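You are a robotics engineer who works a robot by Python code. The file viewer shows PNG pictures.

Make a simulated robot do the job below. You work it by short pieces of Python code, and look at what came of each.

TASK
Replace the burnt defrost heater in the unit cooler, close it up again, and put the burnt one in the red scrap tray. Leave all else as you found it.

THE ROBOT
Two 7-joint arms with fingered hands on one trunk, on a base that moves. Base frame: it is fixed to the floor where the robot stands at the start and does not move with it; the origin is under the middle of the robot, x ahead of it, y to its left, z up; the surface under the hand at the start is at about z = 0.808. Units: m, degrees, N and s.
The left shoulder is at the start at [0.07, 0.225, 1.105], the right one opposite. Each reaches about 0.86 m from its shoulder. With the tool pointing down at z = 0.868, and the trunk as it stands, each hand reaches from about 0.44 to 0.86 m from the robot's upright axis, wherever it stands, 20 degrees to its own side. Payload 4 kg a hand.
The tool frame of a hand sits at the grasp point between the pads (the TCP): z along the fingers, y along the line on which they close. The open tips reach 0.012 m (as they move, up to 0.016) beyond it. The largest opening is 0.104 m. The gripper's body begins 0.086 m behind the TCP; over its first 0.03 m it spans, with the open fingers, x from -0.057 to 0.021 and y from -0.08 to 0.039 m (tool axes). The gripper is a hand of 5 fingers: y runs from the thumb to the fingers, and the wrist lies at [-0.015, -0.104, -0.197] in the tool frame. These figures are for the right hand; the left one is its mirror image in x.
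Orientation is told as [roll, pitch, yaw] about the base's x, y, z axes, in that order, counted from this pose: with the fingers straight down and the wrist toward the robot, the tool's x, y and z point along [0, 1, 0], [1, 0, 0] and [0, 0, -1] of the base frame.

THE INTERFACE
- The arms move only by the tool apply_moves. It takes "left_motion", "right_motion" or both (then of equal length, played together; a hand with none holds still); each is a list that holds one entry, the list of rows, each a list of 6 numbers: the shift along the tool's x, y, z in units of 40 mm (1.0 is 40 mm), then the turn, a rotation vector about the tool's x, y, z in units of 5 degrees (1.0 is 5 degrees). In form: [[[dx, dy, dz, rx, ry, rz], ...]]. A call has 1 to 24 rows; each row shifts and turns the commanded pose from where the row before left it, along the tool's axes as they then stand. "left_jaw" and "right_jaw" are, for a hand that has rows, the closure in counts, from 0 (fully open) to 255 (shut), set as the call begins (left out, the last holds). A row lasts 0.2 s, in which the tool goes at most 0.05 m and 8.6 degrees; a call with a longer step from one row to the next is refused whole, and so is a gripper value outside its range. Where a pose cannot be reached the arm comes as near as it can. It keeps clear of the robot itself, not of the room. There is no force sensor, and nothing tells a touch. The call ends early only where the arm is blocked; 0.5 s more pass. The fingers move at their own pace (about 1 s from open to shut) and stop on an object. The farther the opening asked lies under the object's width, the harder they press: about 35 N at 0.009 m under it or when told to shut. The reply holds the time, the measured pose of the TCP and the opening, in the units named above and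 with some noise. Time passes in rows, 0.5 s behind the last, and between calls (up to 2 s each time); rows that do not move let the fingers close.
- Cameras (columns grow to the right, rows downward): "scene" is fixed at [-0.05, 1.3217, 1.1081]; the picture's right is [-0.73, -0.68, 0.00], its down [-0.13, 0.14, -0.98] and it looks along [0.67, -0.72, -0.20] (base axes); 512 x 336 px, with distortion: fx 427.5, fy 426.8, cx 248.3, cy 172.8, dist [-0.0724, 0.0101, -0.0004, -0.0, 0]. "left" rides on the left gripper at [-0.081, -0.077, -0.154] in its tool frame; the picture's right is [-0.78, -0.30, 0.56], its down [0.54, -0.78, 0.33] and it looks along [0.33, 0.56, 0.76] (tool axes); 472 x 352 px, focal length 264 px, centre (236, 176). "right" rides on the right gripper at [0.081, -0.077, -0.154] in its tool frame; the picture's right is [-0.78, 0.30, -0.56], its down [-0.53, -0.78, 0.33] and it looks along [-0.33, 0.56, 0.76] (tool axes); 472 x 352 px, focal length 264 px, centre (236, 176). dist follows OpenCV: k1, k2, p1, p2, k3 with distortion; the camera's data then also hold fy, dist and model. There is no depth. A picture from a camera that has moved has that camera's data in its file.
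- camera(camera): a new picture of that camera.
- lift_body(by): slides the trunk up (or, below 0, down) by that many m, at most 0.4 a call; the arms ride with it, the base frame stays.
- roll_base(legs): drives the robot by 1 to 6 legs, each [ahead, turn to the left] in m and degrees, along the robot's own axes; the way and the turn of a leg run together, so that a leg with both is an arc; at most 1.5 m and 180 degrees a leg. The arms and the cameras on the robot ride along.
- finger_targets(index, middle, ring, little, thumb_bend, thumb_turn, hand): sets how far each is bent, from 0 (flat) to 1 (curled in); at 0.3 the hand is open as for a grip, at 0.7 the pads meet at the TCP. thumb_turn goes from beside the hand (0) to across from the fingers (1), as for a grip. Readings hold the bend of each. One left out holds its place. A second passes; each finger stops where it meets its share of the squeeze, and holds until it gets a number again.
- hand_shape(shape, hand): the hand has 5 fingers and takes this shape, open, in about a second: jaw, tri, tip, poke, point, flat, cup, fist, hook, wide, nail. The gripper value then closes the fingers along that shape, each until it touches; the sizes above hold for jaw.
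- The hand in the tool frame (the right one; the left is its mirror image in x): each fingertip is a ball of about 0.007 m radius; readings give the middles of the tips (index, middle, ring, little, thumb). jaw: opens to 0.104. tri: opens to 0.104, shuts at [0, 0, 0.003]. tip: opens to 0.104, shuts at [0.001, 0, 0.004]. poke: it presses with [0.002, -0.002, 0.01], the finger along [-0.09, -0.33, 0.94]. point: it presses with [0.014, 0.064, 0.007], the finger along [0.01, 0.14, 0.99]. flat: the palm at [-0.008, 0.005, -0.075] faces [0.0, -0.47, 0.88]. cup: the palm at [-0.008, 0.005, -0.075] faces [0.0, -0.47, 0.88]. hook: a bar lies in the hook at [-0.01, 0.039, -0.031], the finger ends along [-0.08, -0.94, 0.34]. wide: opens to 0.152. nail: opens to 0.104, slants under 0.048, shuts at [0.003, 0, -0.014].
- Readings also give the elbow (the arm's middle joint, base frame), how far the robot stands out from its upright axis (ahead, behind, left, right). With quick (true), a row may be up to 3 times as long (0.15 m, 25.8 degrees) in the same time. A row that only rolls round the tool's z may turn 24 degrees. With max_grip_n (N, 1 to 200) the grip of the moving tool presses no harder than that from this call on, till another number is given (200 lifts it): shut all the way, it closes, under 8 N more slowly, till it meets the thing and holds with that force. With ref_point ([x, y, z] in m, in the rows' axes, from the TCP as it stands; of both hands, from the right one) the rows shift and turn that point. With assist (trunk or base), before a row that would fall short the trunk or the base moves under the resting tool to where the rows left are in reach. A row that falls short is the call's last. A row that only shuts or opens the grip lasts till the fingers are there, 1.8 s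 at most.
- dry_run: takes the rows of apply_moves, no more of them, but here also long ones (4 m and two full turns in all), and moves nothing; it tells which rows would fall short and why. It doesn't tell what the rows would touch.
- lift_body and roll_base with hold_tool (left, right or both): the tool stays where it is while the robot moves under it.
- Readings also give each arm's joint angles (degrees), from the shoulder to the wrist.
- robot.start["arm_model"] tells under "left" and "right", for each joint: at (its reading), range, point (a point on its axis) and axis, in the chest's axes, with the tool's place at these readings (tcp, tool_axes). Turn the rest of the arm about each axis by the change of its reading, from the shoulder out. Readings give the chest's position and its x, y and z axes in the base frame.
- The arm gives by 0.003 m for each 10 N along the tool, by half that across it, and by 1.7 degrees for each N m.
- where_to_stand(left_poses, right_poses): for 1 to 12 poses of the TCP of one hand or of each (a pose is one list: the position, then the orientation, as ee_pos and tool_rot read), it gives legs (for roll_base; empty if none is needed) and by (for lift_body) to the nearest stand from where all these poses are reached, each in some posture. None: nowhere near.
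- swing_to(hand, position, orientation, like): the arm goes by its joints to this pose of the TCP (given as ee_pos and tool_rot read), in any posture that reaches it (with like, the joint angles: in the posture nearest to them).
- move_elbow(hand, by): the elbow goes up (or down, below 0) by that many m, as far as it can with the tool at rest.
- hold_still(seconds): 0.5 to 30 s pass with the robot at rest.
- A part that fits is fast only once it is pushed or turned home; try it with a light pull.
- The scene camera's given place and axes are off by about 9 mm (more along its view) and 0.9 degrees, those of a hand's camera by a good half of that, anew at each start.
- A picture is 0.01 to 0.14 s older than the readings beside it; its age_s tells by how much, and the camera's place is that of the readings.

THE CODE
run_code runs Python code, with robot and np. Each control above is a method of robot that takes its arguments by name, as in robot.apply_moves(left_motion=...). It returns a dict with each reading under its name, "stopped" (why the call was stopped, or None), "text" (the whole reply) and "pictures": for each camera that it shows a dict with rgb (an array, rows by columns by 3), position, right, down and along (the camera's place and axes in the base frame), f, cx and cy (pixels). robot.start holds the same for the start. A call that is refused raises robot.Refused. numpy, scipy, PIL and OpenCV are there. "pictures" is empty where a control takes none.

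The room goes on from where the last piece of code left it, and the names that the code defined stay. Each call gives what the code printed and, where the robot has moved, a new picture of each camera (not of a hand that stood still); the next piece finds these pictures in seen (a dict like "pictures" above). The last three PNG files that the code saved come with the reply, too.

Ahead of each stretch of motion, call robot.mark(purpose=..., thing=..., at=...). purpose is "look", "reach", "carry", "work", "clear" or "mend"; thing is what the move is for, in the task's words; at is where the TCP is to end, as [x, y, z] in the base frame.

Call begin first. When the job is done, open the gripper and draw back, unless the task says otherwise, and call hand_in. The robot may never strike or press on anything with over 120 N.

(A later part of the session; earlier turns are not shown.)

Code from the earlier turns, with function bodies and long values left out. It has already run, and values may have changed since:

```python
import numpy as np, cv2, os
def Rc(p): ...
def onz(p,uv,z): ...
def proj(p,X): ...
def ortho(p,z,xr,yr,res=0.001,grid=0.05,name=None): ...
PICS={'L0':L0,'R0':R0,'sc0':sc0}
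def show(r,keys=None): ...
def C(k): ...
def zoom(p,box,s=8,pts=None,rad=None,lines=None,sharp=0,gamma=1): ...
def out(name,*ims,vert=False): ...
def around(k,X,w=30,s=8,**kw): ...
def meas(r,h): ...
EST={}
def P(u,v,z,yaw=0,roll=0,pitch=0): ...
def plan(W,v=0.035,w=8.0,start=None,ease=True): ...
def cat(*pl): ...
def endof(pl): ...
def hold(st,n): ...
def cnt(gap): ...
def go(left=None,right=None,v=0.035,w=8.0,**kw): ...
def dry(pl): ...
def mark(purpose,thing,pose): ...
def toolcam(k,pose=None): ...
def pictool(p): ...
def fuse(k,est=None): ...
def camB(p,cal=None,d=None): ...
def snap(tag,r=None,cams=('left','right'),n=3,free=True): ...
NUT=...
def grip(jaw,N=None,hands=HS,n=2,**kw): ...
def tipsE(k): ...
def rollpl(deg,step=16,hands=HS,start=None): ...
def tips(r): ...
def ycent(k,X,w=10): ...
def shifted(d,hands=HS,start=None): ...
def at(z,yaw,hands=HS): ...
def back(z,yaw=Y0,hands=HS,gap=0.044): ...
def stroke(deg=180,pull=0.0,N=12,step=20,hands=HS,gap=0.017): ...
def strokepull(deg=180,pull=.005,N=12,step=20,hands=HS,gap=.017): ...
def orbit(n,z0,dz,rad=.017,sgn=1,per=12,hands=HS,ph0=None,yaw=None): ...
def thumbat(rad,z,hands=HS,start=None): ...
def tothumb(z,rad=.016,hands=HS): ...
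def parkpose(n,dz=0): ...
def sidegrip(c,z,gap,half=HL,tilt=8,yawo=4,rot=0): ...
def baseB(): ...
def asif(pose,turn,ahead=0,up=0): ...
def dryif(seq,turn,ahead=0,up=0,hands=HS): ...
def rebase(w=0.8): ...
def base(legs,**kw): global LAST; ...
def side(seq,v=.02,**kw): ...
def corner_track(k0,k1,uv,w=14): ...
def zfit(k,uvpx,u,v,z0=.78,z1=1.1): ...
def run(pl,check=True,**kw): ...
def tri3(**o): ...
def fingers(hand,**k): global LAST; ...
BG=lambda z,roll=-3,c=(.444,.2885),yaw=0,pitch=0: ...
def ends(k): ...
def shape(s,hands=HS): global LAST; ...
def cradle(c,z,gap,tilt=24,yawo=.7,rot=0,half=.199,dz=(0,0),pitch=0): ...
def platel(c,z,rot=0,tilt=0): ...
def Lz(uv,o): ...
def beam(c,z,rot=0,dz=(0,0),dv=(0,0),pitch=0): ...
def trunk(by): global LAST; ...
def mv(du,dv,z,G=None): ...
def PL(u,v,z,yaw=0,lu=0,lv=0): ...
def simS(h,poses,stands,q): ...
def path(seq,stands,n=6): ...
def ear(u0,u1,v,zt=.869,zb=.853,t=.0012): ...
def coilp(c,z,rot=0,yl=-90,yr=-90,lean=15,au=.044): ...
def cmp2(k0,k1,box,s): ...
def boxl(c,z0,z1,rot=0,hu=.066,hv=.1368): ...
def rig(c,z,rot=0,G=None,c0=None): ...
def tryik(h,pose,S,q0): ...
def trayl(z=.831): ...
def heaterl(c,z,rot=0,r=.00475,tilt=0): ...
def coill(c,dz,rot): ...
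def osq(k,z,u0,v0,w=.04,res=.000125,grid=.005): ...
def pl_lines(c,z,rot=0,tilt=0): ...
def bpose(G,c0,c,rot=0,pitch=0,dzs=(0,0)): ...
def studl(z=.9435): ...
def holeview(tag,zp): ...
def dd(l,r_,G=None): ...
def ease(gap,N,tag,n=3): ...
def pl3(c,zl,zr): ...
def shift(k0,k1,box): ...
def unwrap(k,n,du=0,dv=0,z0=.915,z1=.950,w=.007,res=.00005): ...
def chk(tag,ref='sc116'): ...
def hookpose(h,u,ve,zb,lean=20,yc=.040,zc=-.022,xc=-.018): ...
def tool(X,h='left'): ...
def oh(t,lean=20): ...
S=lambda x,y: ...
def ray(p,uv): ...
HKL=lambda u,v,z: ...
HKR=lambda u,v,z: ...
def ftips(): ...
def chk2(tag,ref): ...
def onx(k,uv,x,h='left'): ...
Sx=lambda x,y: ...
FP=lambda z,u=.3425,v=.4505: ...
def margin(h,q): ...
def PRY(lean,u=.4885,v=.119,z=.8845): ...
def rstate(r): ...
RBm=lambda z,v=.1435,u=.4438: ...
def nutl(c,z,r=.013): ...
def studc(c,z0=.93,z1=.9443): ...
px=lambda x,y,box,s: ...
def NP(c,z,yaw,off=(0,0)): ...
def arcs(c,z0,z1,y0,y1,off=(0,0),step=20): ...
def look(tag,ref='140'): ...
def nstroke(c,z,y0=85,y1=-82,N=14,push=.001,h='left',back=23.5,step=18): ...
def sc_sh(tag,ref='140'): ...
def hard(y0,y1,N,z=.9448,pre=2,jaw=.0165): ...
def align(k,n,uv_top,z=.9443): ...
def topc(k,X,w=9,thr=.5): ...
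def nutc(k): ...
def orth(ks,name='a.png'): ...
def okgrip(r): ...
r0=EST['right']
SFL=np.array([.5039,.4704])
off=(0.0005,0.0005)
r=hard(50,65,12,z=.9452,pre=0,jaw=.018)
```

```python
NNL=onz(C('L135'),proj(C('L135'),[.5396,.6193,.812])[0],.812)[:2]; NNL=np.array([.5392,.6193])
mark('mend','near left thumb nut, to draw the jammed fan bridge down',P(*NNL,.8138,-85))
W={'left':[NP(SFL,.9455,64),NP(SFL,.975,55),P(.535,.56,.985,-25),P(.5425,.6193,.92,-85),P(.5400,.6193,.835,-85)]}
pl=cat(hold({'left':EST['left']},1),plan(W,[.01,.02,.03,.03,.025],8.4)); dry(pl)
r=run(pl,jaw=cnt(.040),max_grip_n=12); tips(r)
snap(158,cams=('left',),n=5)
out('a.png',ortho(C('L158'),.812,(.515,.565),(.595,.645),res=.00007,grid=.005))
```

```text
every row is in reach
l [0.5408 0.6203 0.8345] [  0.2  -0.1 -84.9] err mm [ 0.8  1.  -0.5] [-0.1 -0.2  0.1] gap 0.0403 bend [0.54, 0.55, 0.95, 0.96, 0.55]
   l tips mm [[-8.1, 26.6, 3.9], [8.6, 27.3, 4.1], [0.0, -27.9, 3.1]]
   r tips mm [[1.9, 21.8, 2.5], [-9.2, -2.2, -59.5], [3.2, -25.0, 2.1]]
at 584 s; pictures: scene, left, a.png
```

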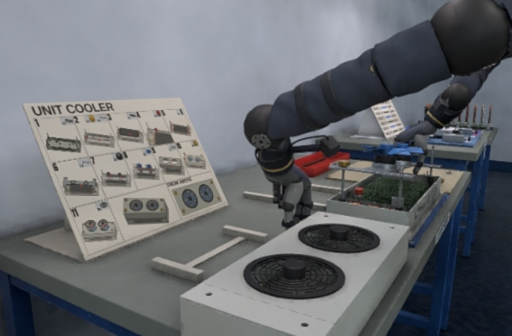

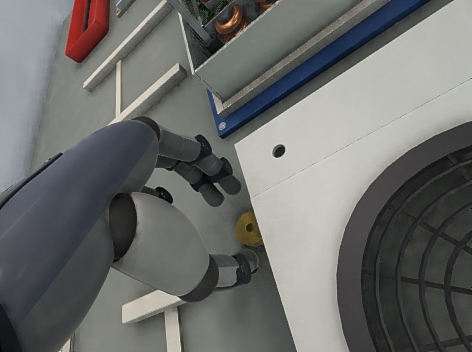

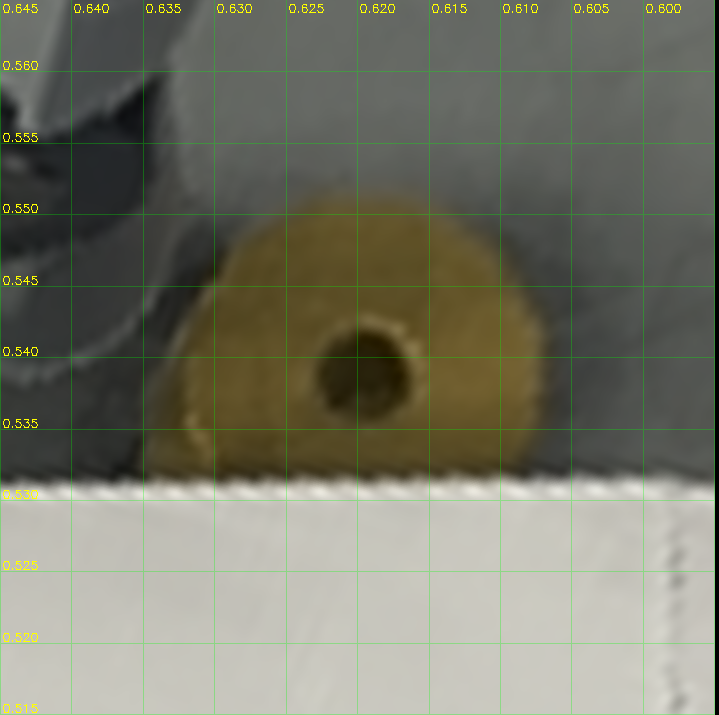

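```python
NNL=np.array([.5388,.6195]); SNL=np.array([.3838,.4704])
r=go(left=P(*NNL,.8138,-85),v=.012)
r=grip(cnt(.018),N=12,hands=('left',),n=2); tips(r)
mark('mend','near left thumb nut onto its stud',P(*SNL,.948,50))
r=go(left=[P(*NNL,.83,-85),P(.543,.617,.90,-85),P(.50,.57,.985,-45),P(.41,.50,.99,20),P(*SNL,.975,50)],v=[.012,.03,.03,.03,.02],w=8.4,free=False); tips(r); show(r)
snap(159,cams=('left','scene'),n=5,free=False); E=PICS['L159']['est']; print(E[0],E[0]-EST['left'][0]); zt=E[0][2]-.002
out('a.png',ortho(C('L159'),zt,(SNL[0]-.019,SNL[0]+.019),(SNL[1]-.019,SNL[1]+.019),res=.00005,grid=.005),ortho(C('L159'),.9443,(SNL[0]-.019,SNL[0]+.019),(SNL[1]-.019,SNL[1]+.019),res=.00005,grid=.005))
uv=proj(C('sc159'),[*SNL,.96])[0].astype(int)
out('b.png',zoom(C('sc159'),(uv[0]-18,uv[1]-18,uv[0]+18,uv[1]+22),24,gamma=.7,lines=nutl(SNL,zt)[:1]+studc(SNL)))
```

```text
l [0.5405 0.619  0.8137] [  0.2  -0.2 -84.9] err mm [ 1.7 -0.5 -0.1] [-0.2 -0.2  0.1] gap 0.0403 bend [0.54, 0.55, 0.95, 0.96, 0.55]
l [0.5405 0.6189 0.8138] [  0.2  -0.1 -84.9] err mm [ 1.3 -0.5  0. ] [-0.  -0.2  0.1] gap 0.0205 bend [0.62, 0.62, 1.0, 1.0, 0.63]
   l tips mm [[-7.9, 16.9, 4.4], [9.2, 17.0, 4.2], [-0.6, -16.2, 1.6]]
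   r tips mm [[1.9, 21.8, 2.5], [-9.2, -2.2, -59.5], [3.2, -25.0, 2.1]]
l [0.3845 0.4714 0.9743] [ 0.2  0.1 50.2] err mm [ 0.7  1.  -0.7] [0.1 0.2 0.2] gap 0.0209 bend [0.63, 0.63, 1.0, 1.0, 0.63]
   l tips mm [[-8.2, 17.0, 3.1], [9.2, 17.0, 4.2], [-0.6, -16.2, 1.6]]
   r tips mm [[1.9, 21.8, 2.5], [-9.2, -2.2, -59.5], [3.2, -25.0, 2.1]]
stopped: None t 591.7
left [0.2884 0.5356 0.9743] [0.2, 0.1, 61.1] gap 0.0209 bend [0.63, 0.63, 1.0, 1.0, 0.63, 1.0] q [76.2, 36.1, -97.1, 127.0, 48.5, -113.9, 138.5]
right [0.4103 0.2197 0.8791] [4.4, -0.1, 10.8] gap 0.038 bend [0.6, 1.0, 1.0, 1.0, 0.55, 0.99] q [80.2, 47.5, -118.4, 116.8, -157.4, 57.2, -78.9]
base [-0.0978, 0.29, 10.9] chest [-0.0948, 0.2921, 1.2761]
[0.3839 0.471  0.9749] [ 0.0001  0.0006 -0.0001]
at 592 s; pictures: scene, left, a.png, b.png
```

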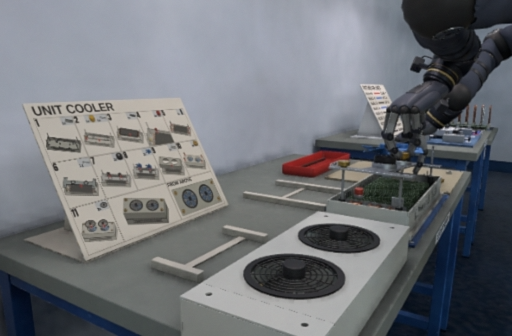

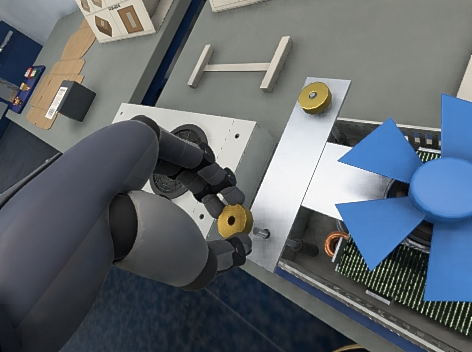

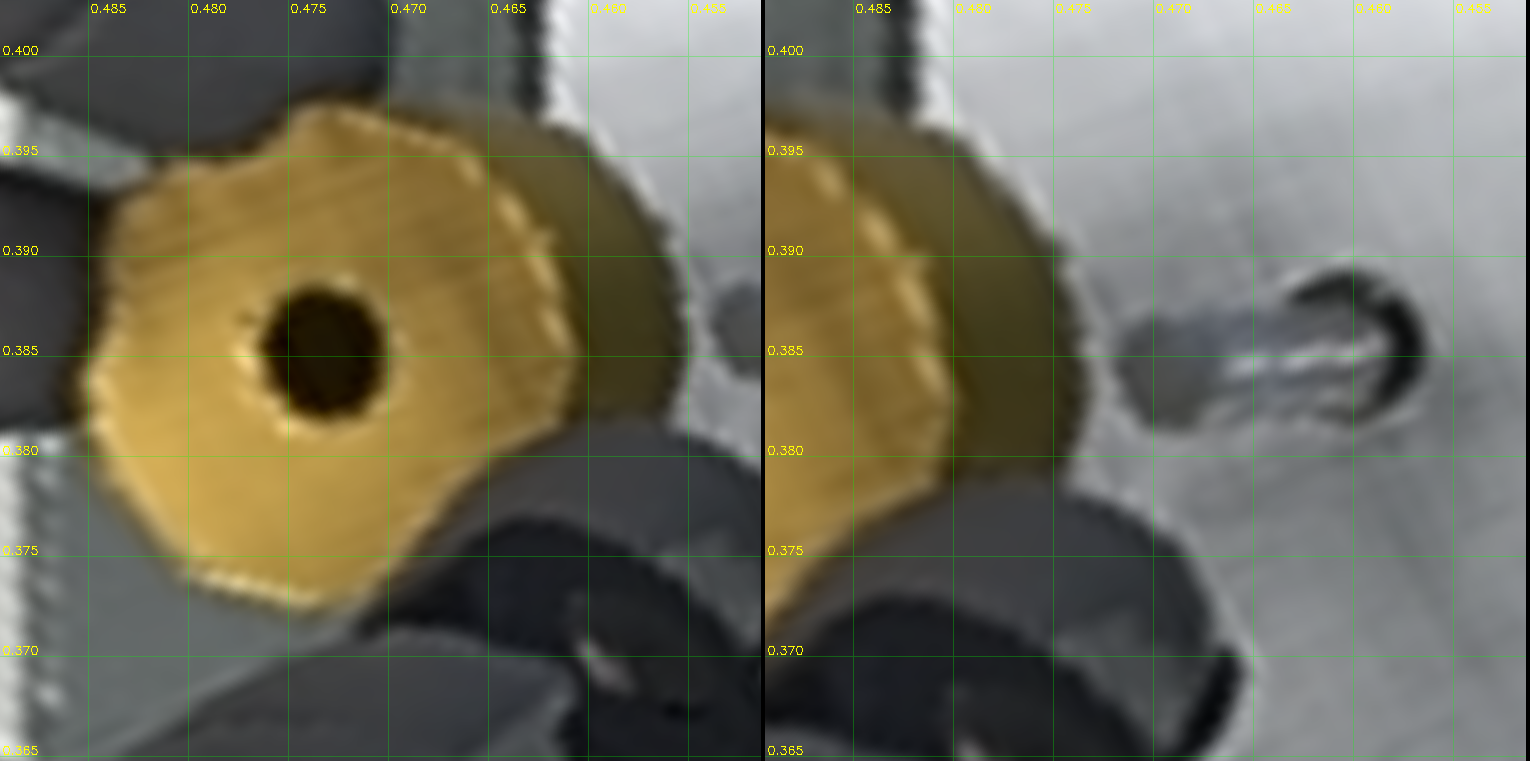

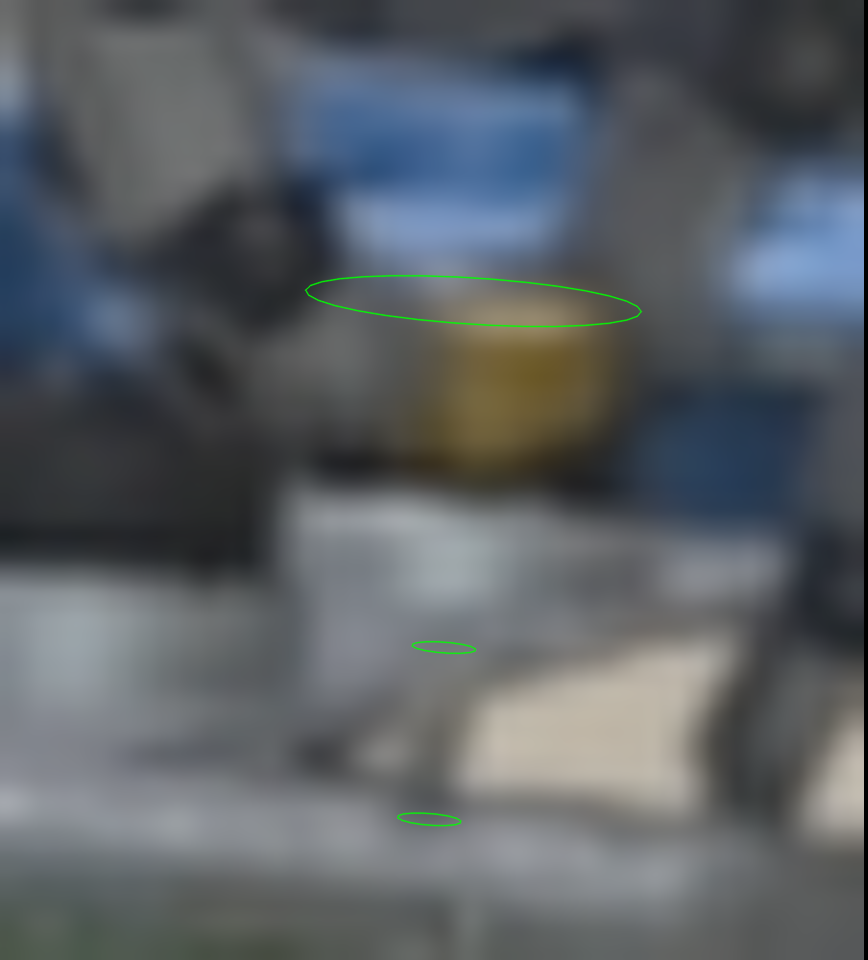

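```python
EST['left']=PICS['L159']['est']; SNL=np.array([.3841,.4695]); off=(.0005,.0024)
print(NP(SNL,.96,48,off)[0])
r=go(left=[NP(SNL,.964,48,off),NP(SNL,.9525,48,off)],v=[.008,.004],free=False); tips(r)
snap(160,cams=('left',),n=4,free=False)
ez=PICS['L160']['est'][0][2]-.9525; print(ez)
out('a.png',zoom(C('L160'),(205,190,290,255),14,lines=studc(SNL),gamma=.8))
```

```text
[0.3829 0.4674 0.96  ]
l [0.3836 0.4672 0.9524] [ 0.   0.1 48.1] err mm [ 0.7 -0.2 -0.1] [-0.1  0.1  0.1] gap 0.0197 bend [0.63, 0.62, 1.0, 1.0, 0.63]
   l tips mm [[-8.8, 17.5, 4.2], [9.2, 17.0, 4.2], [0.9, -15.1, 2.4]]
   r tips mm [[1.9, 21.8, 2.5], [-9.2, -2.2, -59.5], [3.2, -25.0, 2.1]]
0.00045806367492873257
at 593 s; pictures: scene, left, a.png
```

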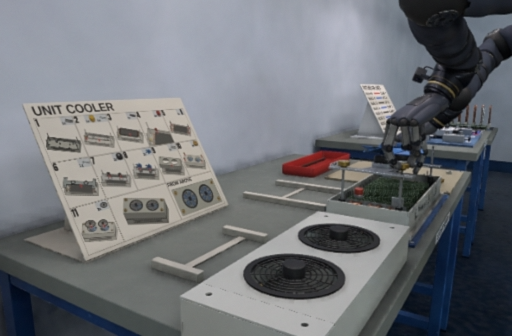

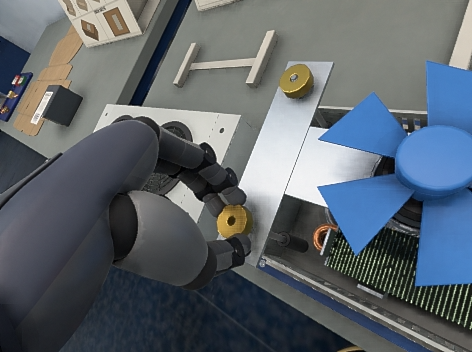

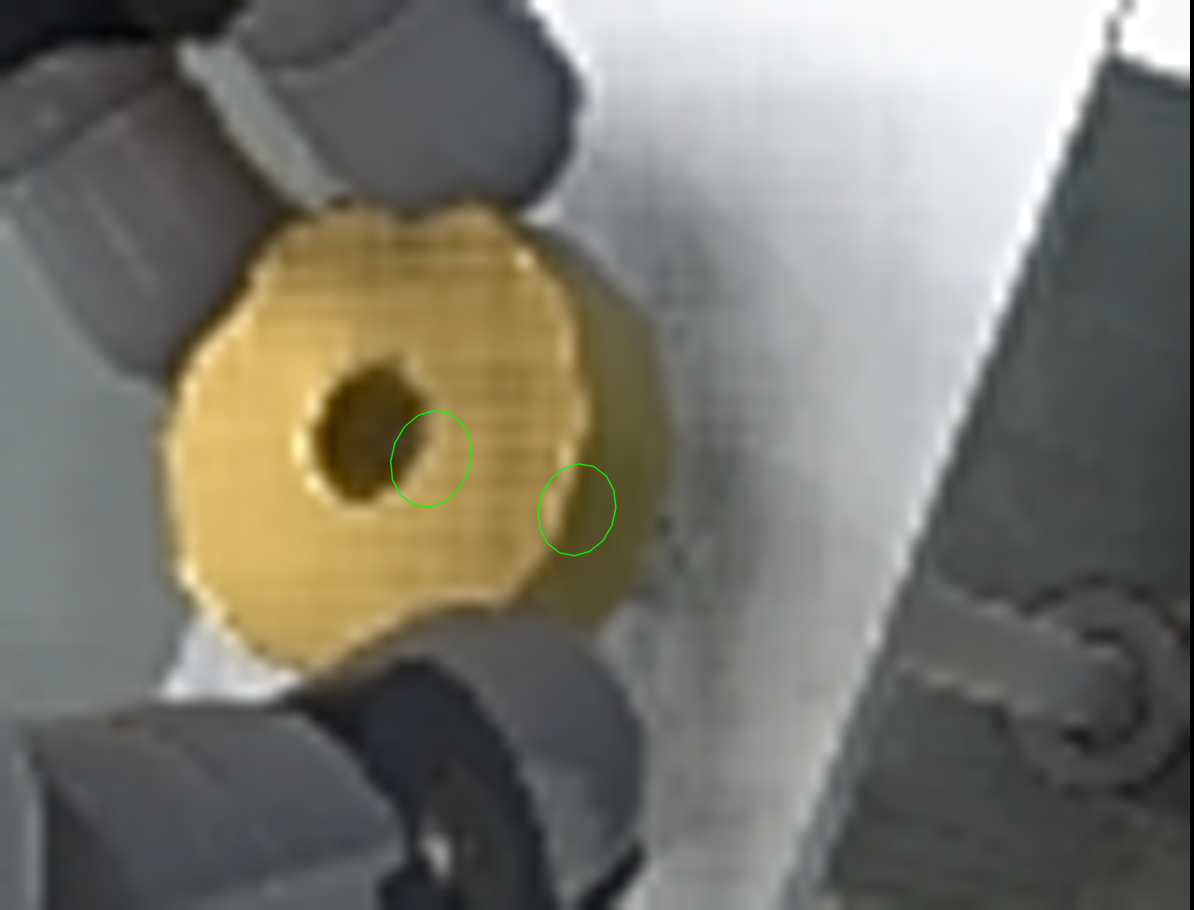

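```python
TT=np.array([0,-.0425,.003]); CUR={'left':'NL'}; NUT0={k:v.copy() for k,v in NUT.items()}; NUT['NL']=SNL.copy()
mark('mend','near left thumb nut: screw it down to the fan bridge',P(*SNL,.944,33))
pl={'left':[NP(SNL,.9495,48,off),NP(SNL,.9465,48,off),NP(SNL,.9452,48,off)]+arcs(SNL,.9452,.945,48,-22,off,step=8.4)}
r=run(pl,free=False); tips(r)
snap(161,cams=('left',),n=4,free=False)
pl={'left':[NP(SNL,.946,-22)]}; pl=cat(pl,rollpl(55,23.5,('left',),endof(pl)))
r=run(pl,check=False,jaw=cnt(.046),quiet=True)
r=tothumb(.9412,hands=('left',))
r=run(orbit(2,.9412,-.0005,rad=.0128,sgn=-1,hands=('left',)),free=False); tips(r)
snap(162,cams=('left','scene'),n=4,free=False)
ims=[]
for k in ('L161','L162'):
    im=around(k,np.r_[SNL,.9443],24,16,gamma=.7); cv2.putText(im,k,(5,25),0,.8,(0,255,0),2); ims.append(im)
out('a.png',*ims)
```

```text
l [0.3826 0.4703 0.9455] [ -0.   -0.2 -22.3] err mm [1.  0.4 0.5] [-0.1 -0.2 -0.3] gap 0.0201 bend [0.63, 0.63, 1.0, 1.0, 0.63]
   l tips mm [[-8.0, 16.0, 4.4], [9.5, 17.0, 3.3], [-1.9, -17.2, 2.9]]
   r tips mm [[1.9, 21.8, 2.5], [-9.2, -2.2, -59.5], [3.9, -23.9, 2.2]]
l [0.4106 0.4844 0.9441] [ 0.   0.  32.9] err mm [ 1.6 -1.3  0.4] [ 0.   0.  -0.1] gap 0.0722 bend [0.43, 0.44, 0.95, 0.96, 0.41]
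   l tips mm [[-8.8, 42.0, 3.9], [8.8, 41.3, 2.9], [0.9, -48.4, 2.0]]
   r tips mm [[1.9, 21.8, 2.5], [-9.2, -2.2, -59.5], [2.7, -24.4, 2.0]]
at 605 s; pictures: scene, left, a.png
```

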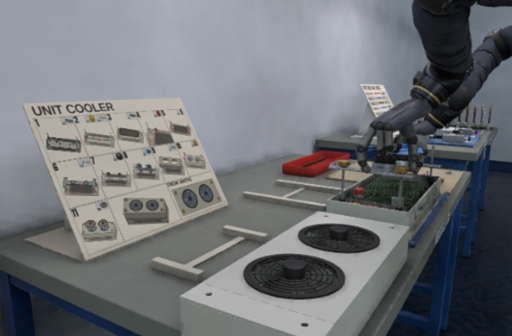

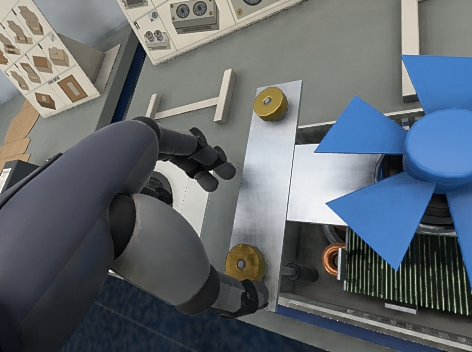

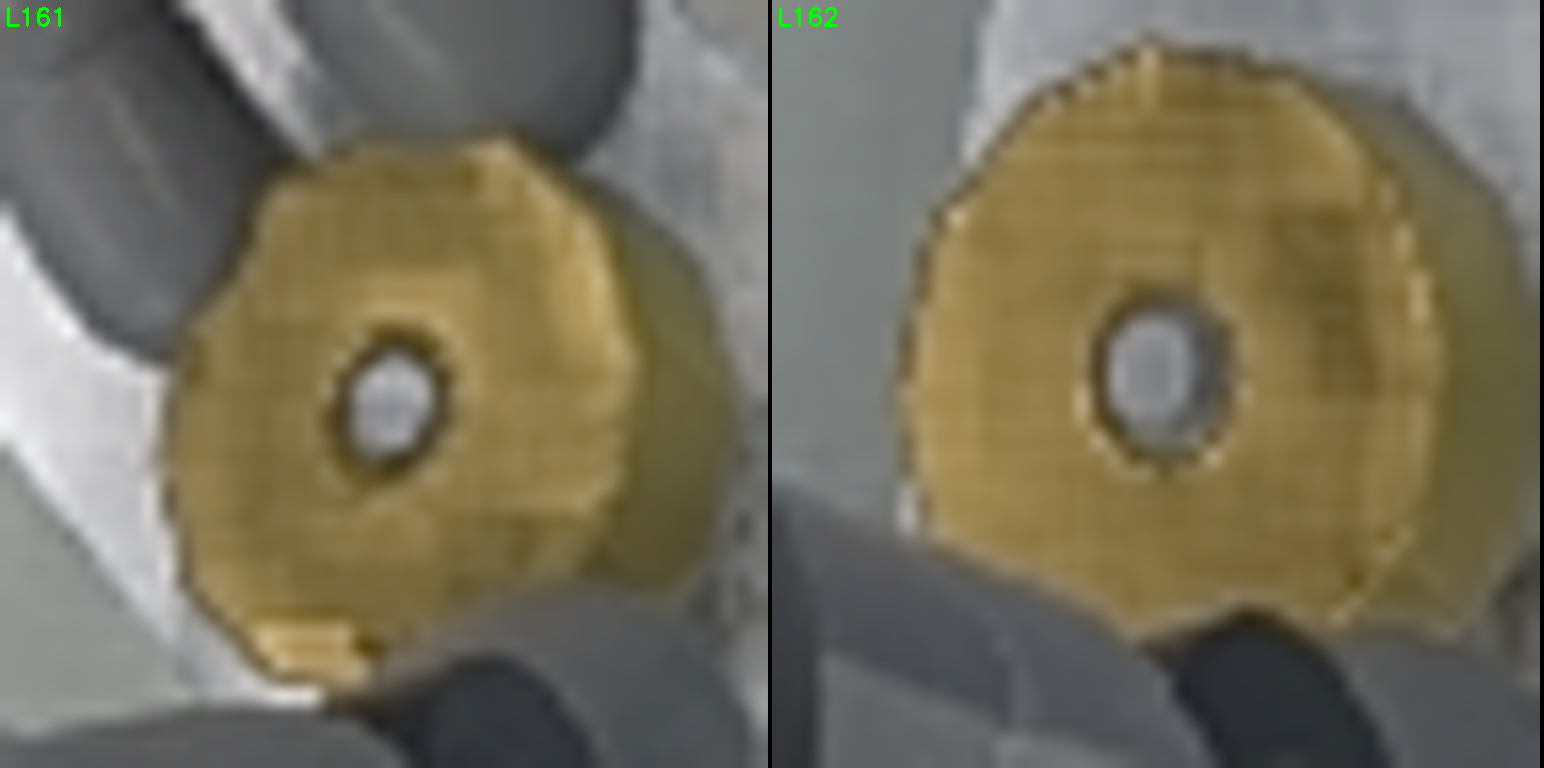

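```python
def nutc(k,c=None,z=.9436):
    p=C(k); c=SFL if c is None else c; res=.0001; im=ortho(p,z,(c[0]-.01,c[0]+.01),(c[1]-.01,c[1]+.01),res=res,grid=0).astype(float)[:200,:200]
    m=np.clip(12-((im[...,0]+im[...,1])/2-im[...,2]),0,12); Y,X=np.mgrid[:200,:200]; cx,cy=100,100
    for _ in range(5):
        w=m*(((X-cx)**2+(Y-cy)**2)<45**2); cx,cy=(w*X).sum()/w.sum(),(w*Y).sum()/w.sum()
    return np.array([c[0]+.01-cy*res,c[1]+.01-cx*res])
def orth(ks,name='a.png',c0=None,z=.9436):
    ims=[]
    for k in ks:
        if isinstance(k,tuple): k,cc=k
        else: cc=c0
        c=nutc(k,cc,z); im=ortho(C(k),z,(c[0]-.019,c[0]+.019),(c[1]-.019,c[1]+.019),res=.00008,grid=0)
        im=np.ascontiguousarray((255*(im/255.)**.7).astype(np.uint8))[:475,:475].copy()
        for a in range(0,360,30):
            d=np.array([np.cos(np.radians(a)),np.sin(np.radians(a))]); cv2.line(im,tuple(np.round(237+d*166).astype(int).tolist()),tuple(np.round(237+d*190).astype(int).tolist()),(255,0,0),1)
        cv2.putText(im,k,(5,25),0,.8,(0,255,0),2); ims.append(im)
    while len(ims)%4: ims.append(ims[0]*0)
    out(name,*[np.hstack(ims[i:i+4]) for i in range(0,len(ims),4)],vert=True)
r=run(orbit(1,.9407,-.0003,rad=.0128,sgn=-1,hands=('left',)),check=False,free=False); tips(r); snap(163,cams=('left',),n=4,free=False)
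r=run(orbit(1,.9404,-.0002,rad=.0128,sgn=-1,hands=('left',)),check=False,free=False); tips(r); snap(164,cams=('left','scene'),n=5,free=False)
orth(['L161','L162','L163','L164'],c0=SNL)
out('b.png',zoom(C('sc164'),(325,150,420,185),20,gamma=.7))
```

```text
l [0.4102 0.485  0.9445] [ 0.   0.  32.9] err mm [ 1.2 -0.7  1.1] [ 0.   0.  -0.1] gap 0.0713 bend [0.43, 0.44, 0.95, 0.96, 0.42]
   l tips mm [[-8.8, 42.0, 3.9], [8.8, 41.3, 2.9], [0.0, -48.6, 1.7]]
   r tips mm [[1.9, 21.8, 2.5], [-9.2, -2.2, -59.5], [2.7, -24.4, 2.0]]
l [0.4099 0.4828 0.9445] [-0.3  0.  32.8] err mm [ 0.9 -2.9  1.3] [-0.3 -0.2 -0.2] gap 0.0709 bend [0.43, 0.44, 0.95, 0.96, 0.42]
   l tips mm [[-8.8, 42.0, 3.9], [8.8, 41.3, 2.9], [-1.4, -46.3, 3.6]]
   r tips mm [[1.9, 21.8, 2.5], [-9.2, -2.2, -59.5], [2.7, -24.4, 2.0]]
at 610 s; pictures: scene, a.png, b.png
```

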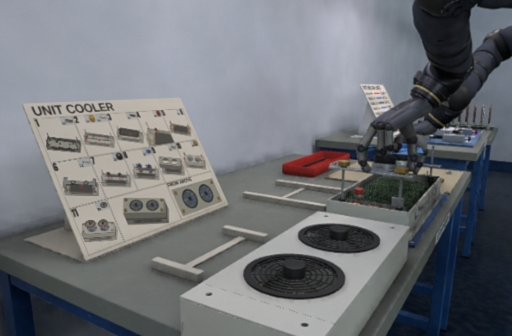

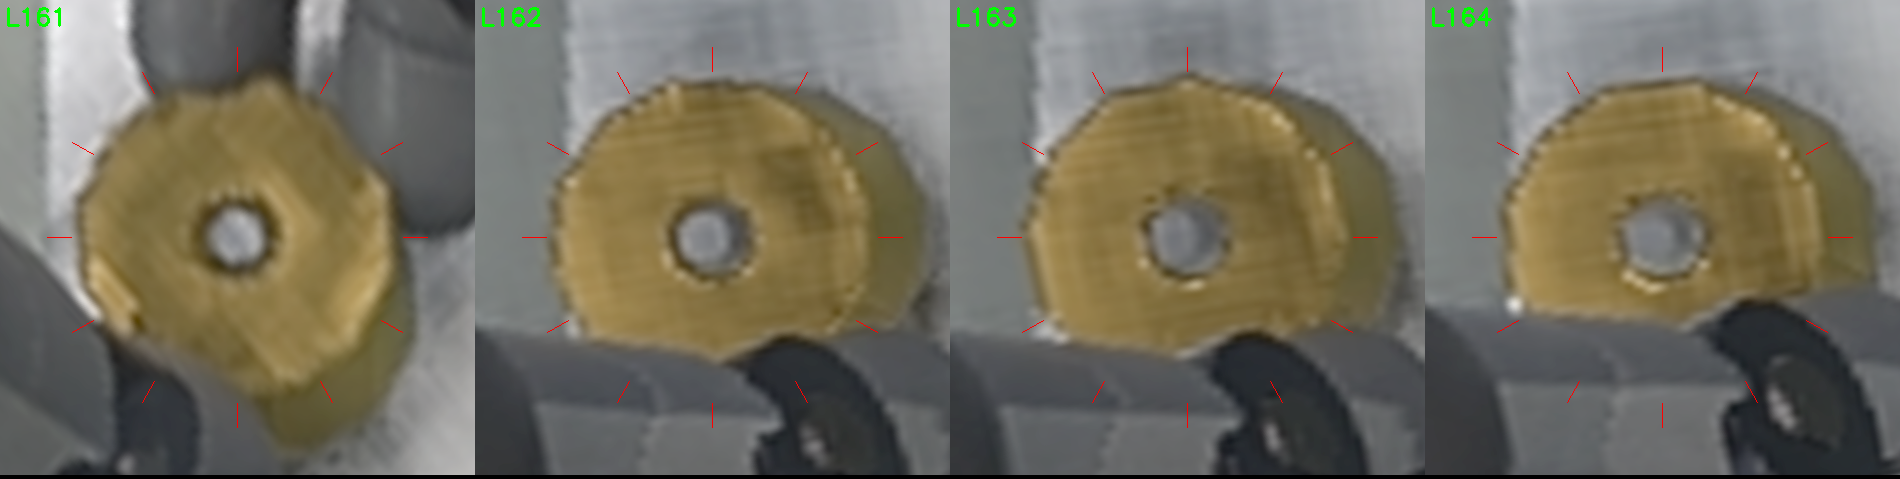

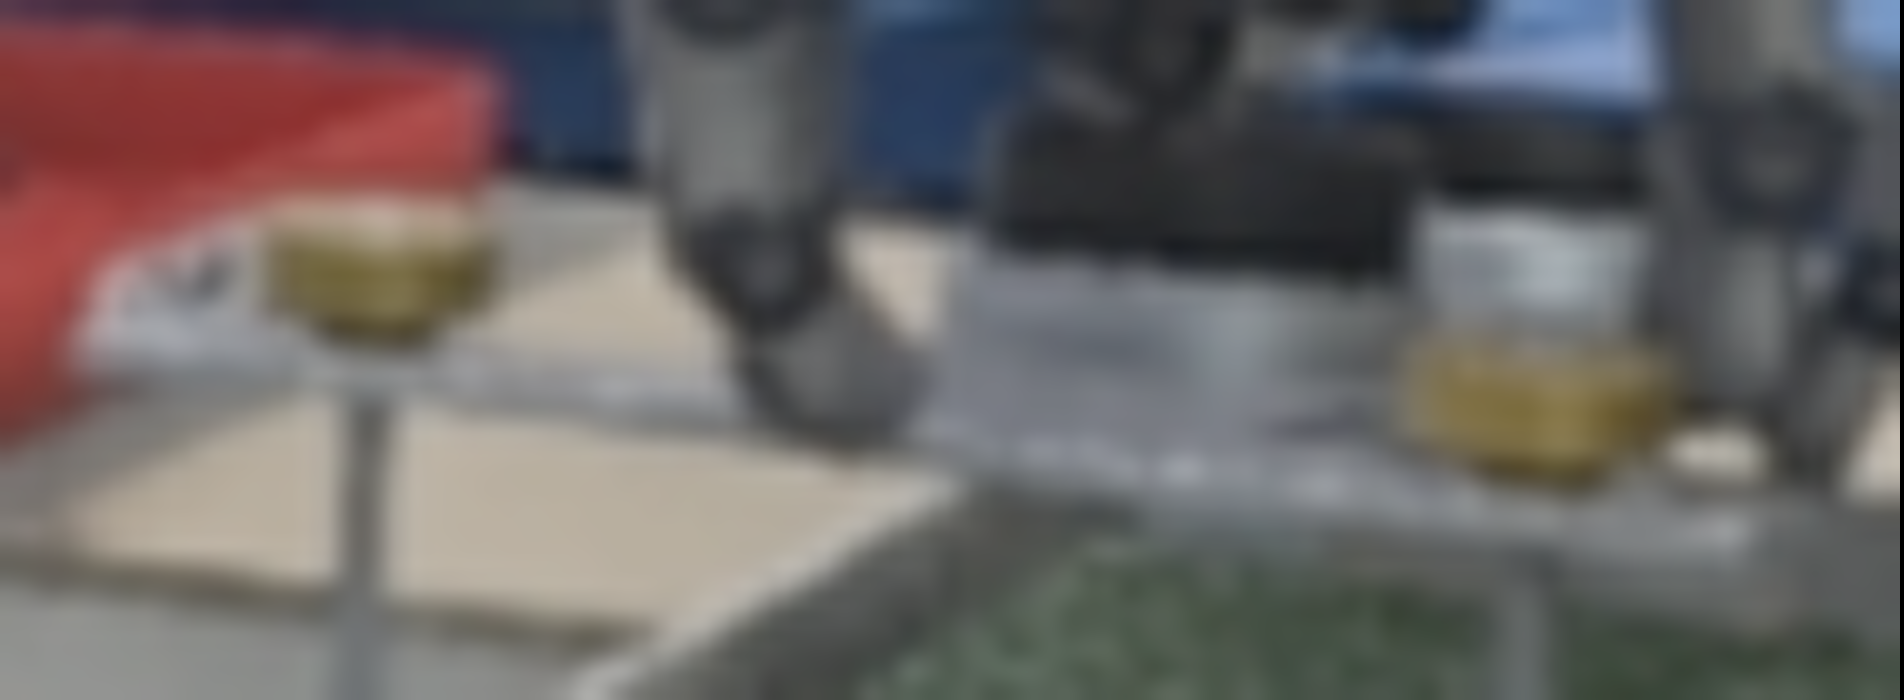

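```python
print(nutc('L163',SNL,.9428),nutc('L164',SNL,.9428))
SNL=np.array([.3838,.4697]); off=(0.0002,0.0008); ZN_=.9440
mark('mend','near left thumb nut: finger-tight on the fan bridge',NP(SNL,ZN_,10))
r=go(left=[NP(SNL+[.008,.004],.945,38),NP(SNL,ZN_,45,off)],v=.012,jaw=cnt(.05)); r=run(hold({'left':EST['left']},1),check=False,jaw=cnt(.036),quiet=True)
snap(165,cams=('left',),n=5); E=PICS['L165']['est']; SNL=nutc('L165',SNL,.9428); print(SNL,E[0]); EST['left']=E
def hard2(c,y0,y1,N,z,pre=0,jaw=.014):
    pl={'left':[NP(c,z,y0,off)]*pre+arcs(c,z,z,y0,y1,off,step=8.4)}
    r=run(pl,check=False,jaw=cnt(jaw),max_grip_n=N,free=False); print(np.round(np.array(r['left_fingertips'])[[0,1,4]]*1000,1).tolist()); return r
ks=['L165']; y=45
for i in range(4):
    r=hard2(SNL,y,y-16,30,ZN_,pre=3 if i==0 else 0); y-=16; k='166_%d'%i; snap(k,cams=('left',),n=5,free=False); ks.append('L'+k)
    if not okgrip(r): break
orth(ks,c0=SNL,z=.9428)
```

```text
[0.3843 0.4702] [0.3839 0.4707]
l [0.3845 0.4672 0.9449] [ 0.  -0.1 44.5] err mm [ 1.1 -1.8  0.9] [ 0.1 -0.1 -0.5] gap 0.0452 bend [0.53, 0.53, 0.96, 0.97, 0.53]
[0.3841 0.4695] [0.3843 0.4679 0.9444]
l [0.3832 0.4693 0.9441] [ 0.2 -0.1 29.6] err mm [-0.3  0.3  0.1] [0.2 0.  0.6] gap 0.0174 bend [0.64, 0.65, 1.0, 1.0, 0.63]
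[[-7.6, 15.7, 4.4], [9.3, 14.6, 2.7], [-4.0, -14.6, 2.1]]
l [0.3829 0.4697 0.9444] [ 0.3  0.3 13.7] err mm [-0.4  0.5  0.4] [0.2 0.4 0.7] gap 0.0186 bend [0.63, 0.65, 1.0, 1.0, 0.63]
[[-7.6, 15.7, 4.4], [9.5, 15.1, 2.9], [-3.6, -16.0, 2.5]]
l [0.3825 0.4734 0.9452] [ 0.   0.1 -2. ] err mm [-0.7  4.   1.2] [0.  0.1 1. ] gap 0.0181 bend [0.63, 0.66, 1.0, 1.0, 0.63]
[[-9.4, 17.3, 4.4], [8.9, 13.5, 2.7], [3.6, -15.3, 2.2]]
at 617 s; pictures: scene, left, a.png
```

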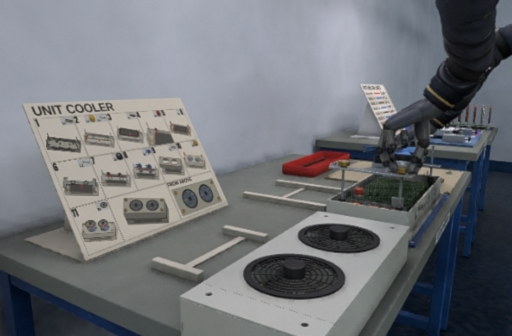

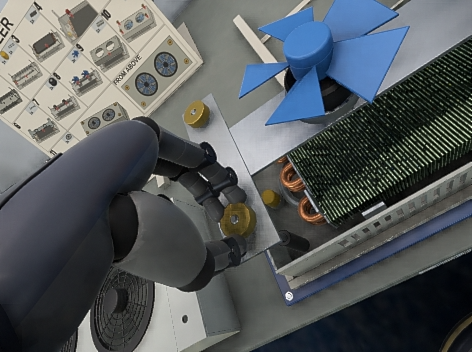

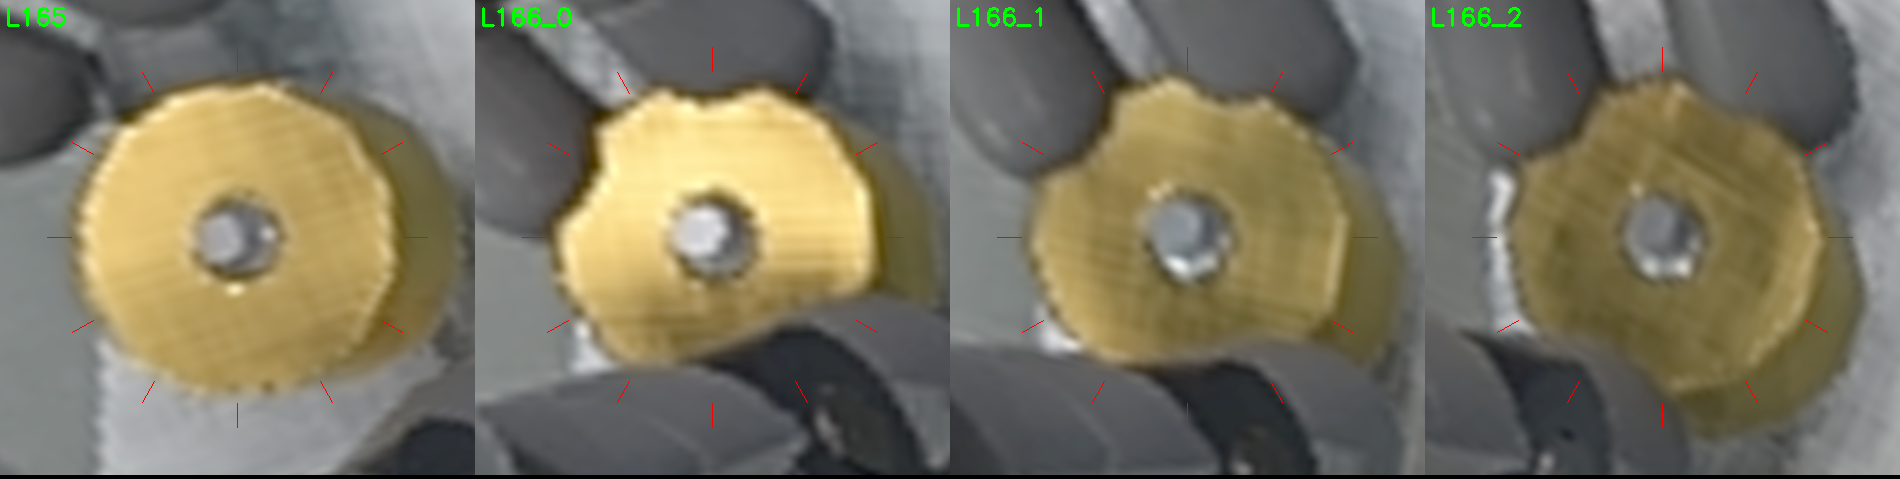

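```python
mark('mend','fan bridge: press the middle of its high end',P(.432,.474,.94,0))
r=run({'left':[EST['left'],NP(SNL,.946,0),NP(SNL,.956,0),NP(SNL,.966,0)]},check=False,jaw=cnt(.04),max_grip_n=20,quiet=True)
r=go(left=[P(.41,.473,.967,0),P(.436,.476,.962,0)],v=.02); 
pl=cat(hold({'left':EST['left']},2),plan({'left':[P(.436,.476,.944,0),P(.436,.476,.935,0)]},[.008,.004]))
r=run(pl,jaw=cnt(.008),free=False); tips(r)
snap(167,cams=('left','right','scene'),n=4,free=False)
z0=meas(r,'left')[0][2]; print(z0)
for z in (z0-.016,z0-.027):
    r=go(left=P(.4355,.476,z,0),v=.003,free=False); tips(r); e=meas(r,'left')[0]-EST['left'][0]
    if r['stopped'] or np.linalg.norm(e[:2])>.007 or meas(r,'left')[0][2]<z0-.006: break
look(168)
out('a.png',*[cv2.resize(PICS[k]['rgb'],None,fx=2,fy=2,interpolation=cv2.INTER_CUBIC) for k in ('L167','L168')])
out('b.png',*[zoom(C(k),(325,150,420,185),20,gamma=.7) for k in ('sc167','sc168')],vert=True)
```

```text
l [0.4361 0.4753 0.9621] [-0.2  0.2  0.3] err mm [ 0.1 -0.7  0.1] [-0.2  0.2  0.3] gap 0.0398 bend [0.55, 0.55, 0.95, 0.96, 0.56]
l [0.4363 0.4764 0.9424] [ 0.1 -0.5 -0.1] err mm [0.3 0.4 7.4] [ 0.1 -0.5 -0.1] gap 0.0082 bend [0.67, 0.69, 0.95, 0.96, 0.67]
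   l tips mm [[-8.6, 11.3, 4.0], [8.9, 9.3, 2.0], [1.0, -11.4, 2.9]]
   r tips mm [[1.9, 21.8, 2.5], [-9.2, -2.2, -59.5], [2.9, -25.4, 1.8]]
0.9423999999999999
l [0.4364 0.4761 0.9425] [ 0.2 -0.7 -0.2] err mm [ 0.9  0.1 16.1] [ 0.2 -0.7 -0.2] gap 0.0074 bend [0.67, 0.69, 0.95, 0.96, 0.68]
   l tips mm [[-8.6, 11.3, 4.0], [8.6, 9.1, 3.3], [1.0, -11.4, 2.9]]
   r tips mm [[1.9, 21.8, 2.5], [-9.2, -2.2, -59.5], [2.9, -25.4, 1.8]]
l [0.4362 0.4718 0.9391] [-0.3 -1.2 -0.5] err mm [ 0.7 -4.2 23.7] [-0.3 -1.2 -0.5] gap 0.0093 bend [0.72, 0.72, 0.99, 1.0, 0.67]
   l tips mm [[-7.1, 4.3, 0.5], [8.7, 3.8, 0.1], [0.8, -3.6, -1.4]]
   r tips mm [[1.7, 22.7, 2.0], [-9.2, -2.2, -59.5], [3.8, -24.1, 1.6]]
('FLtip', array([0.31, 0.13])) ('NLbar', array([0.27, 0.76])) ('NRbar', array([ 0.18, -0.03])) ('panL', array([0.28, 0.03])) ('spacerNR', array([ 0.38, -0.  ]))
at 625 s; pictures: scene, left, a.png, b.png
```

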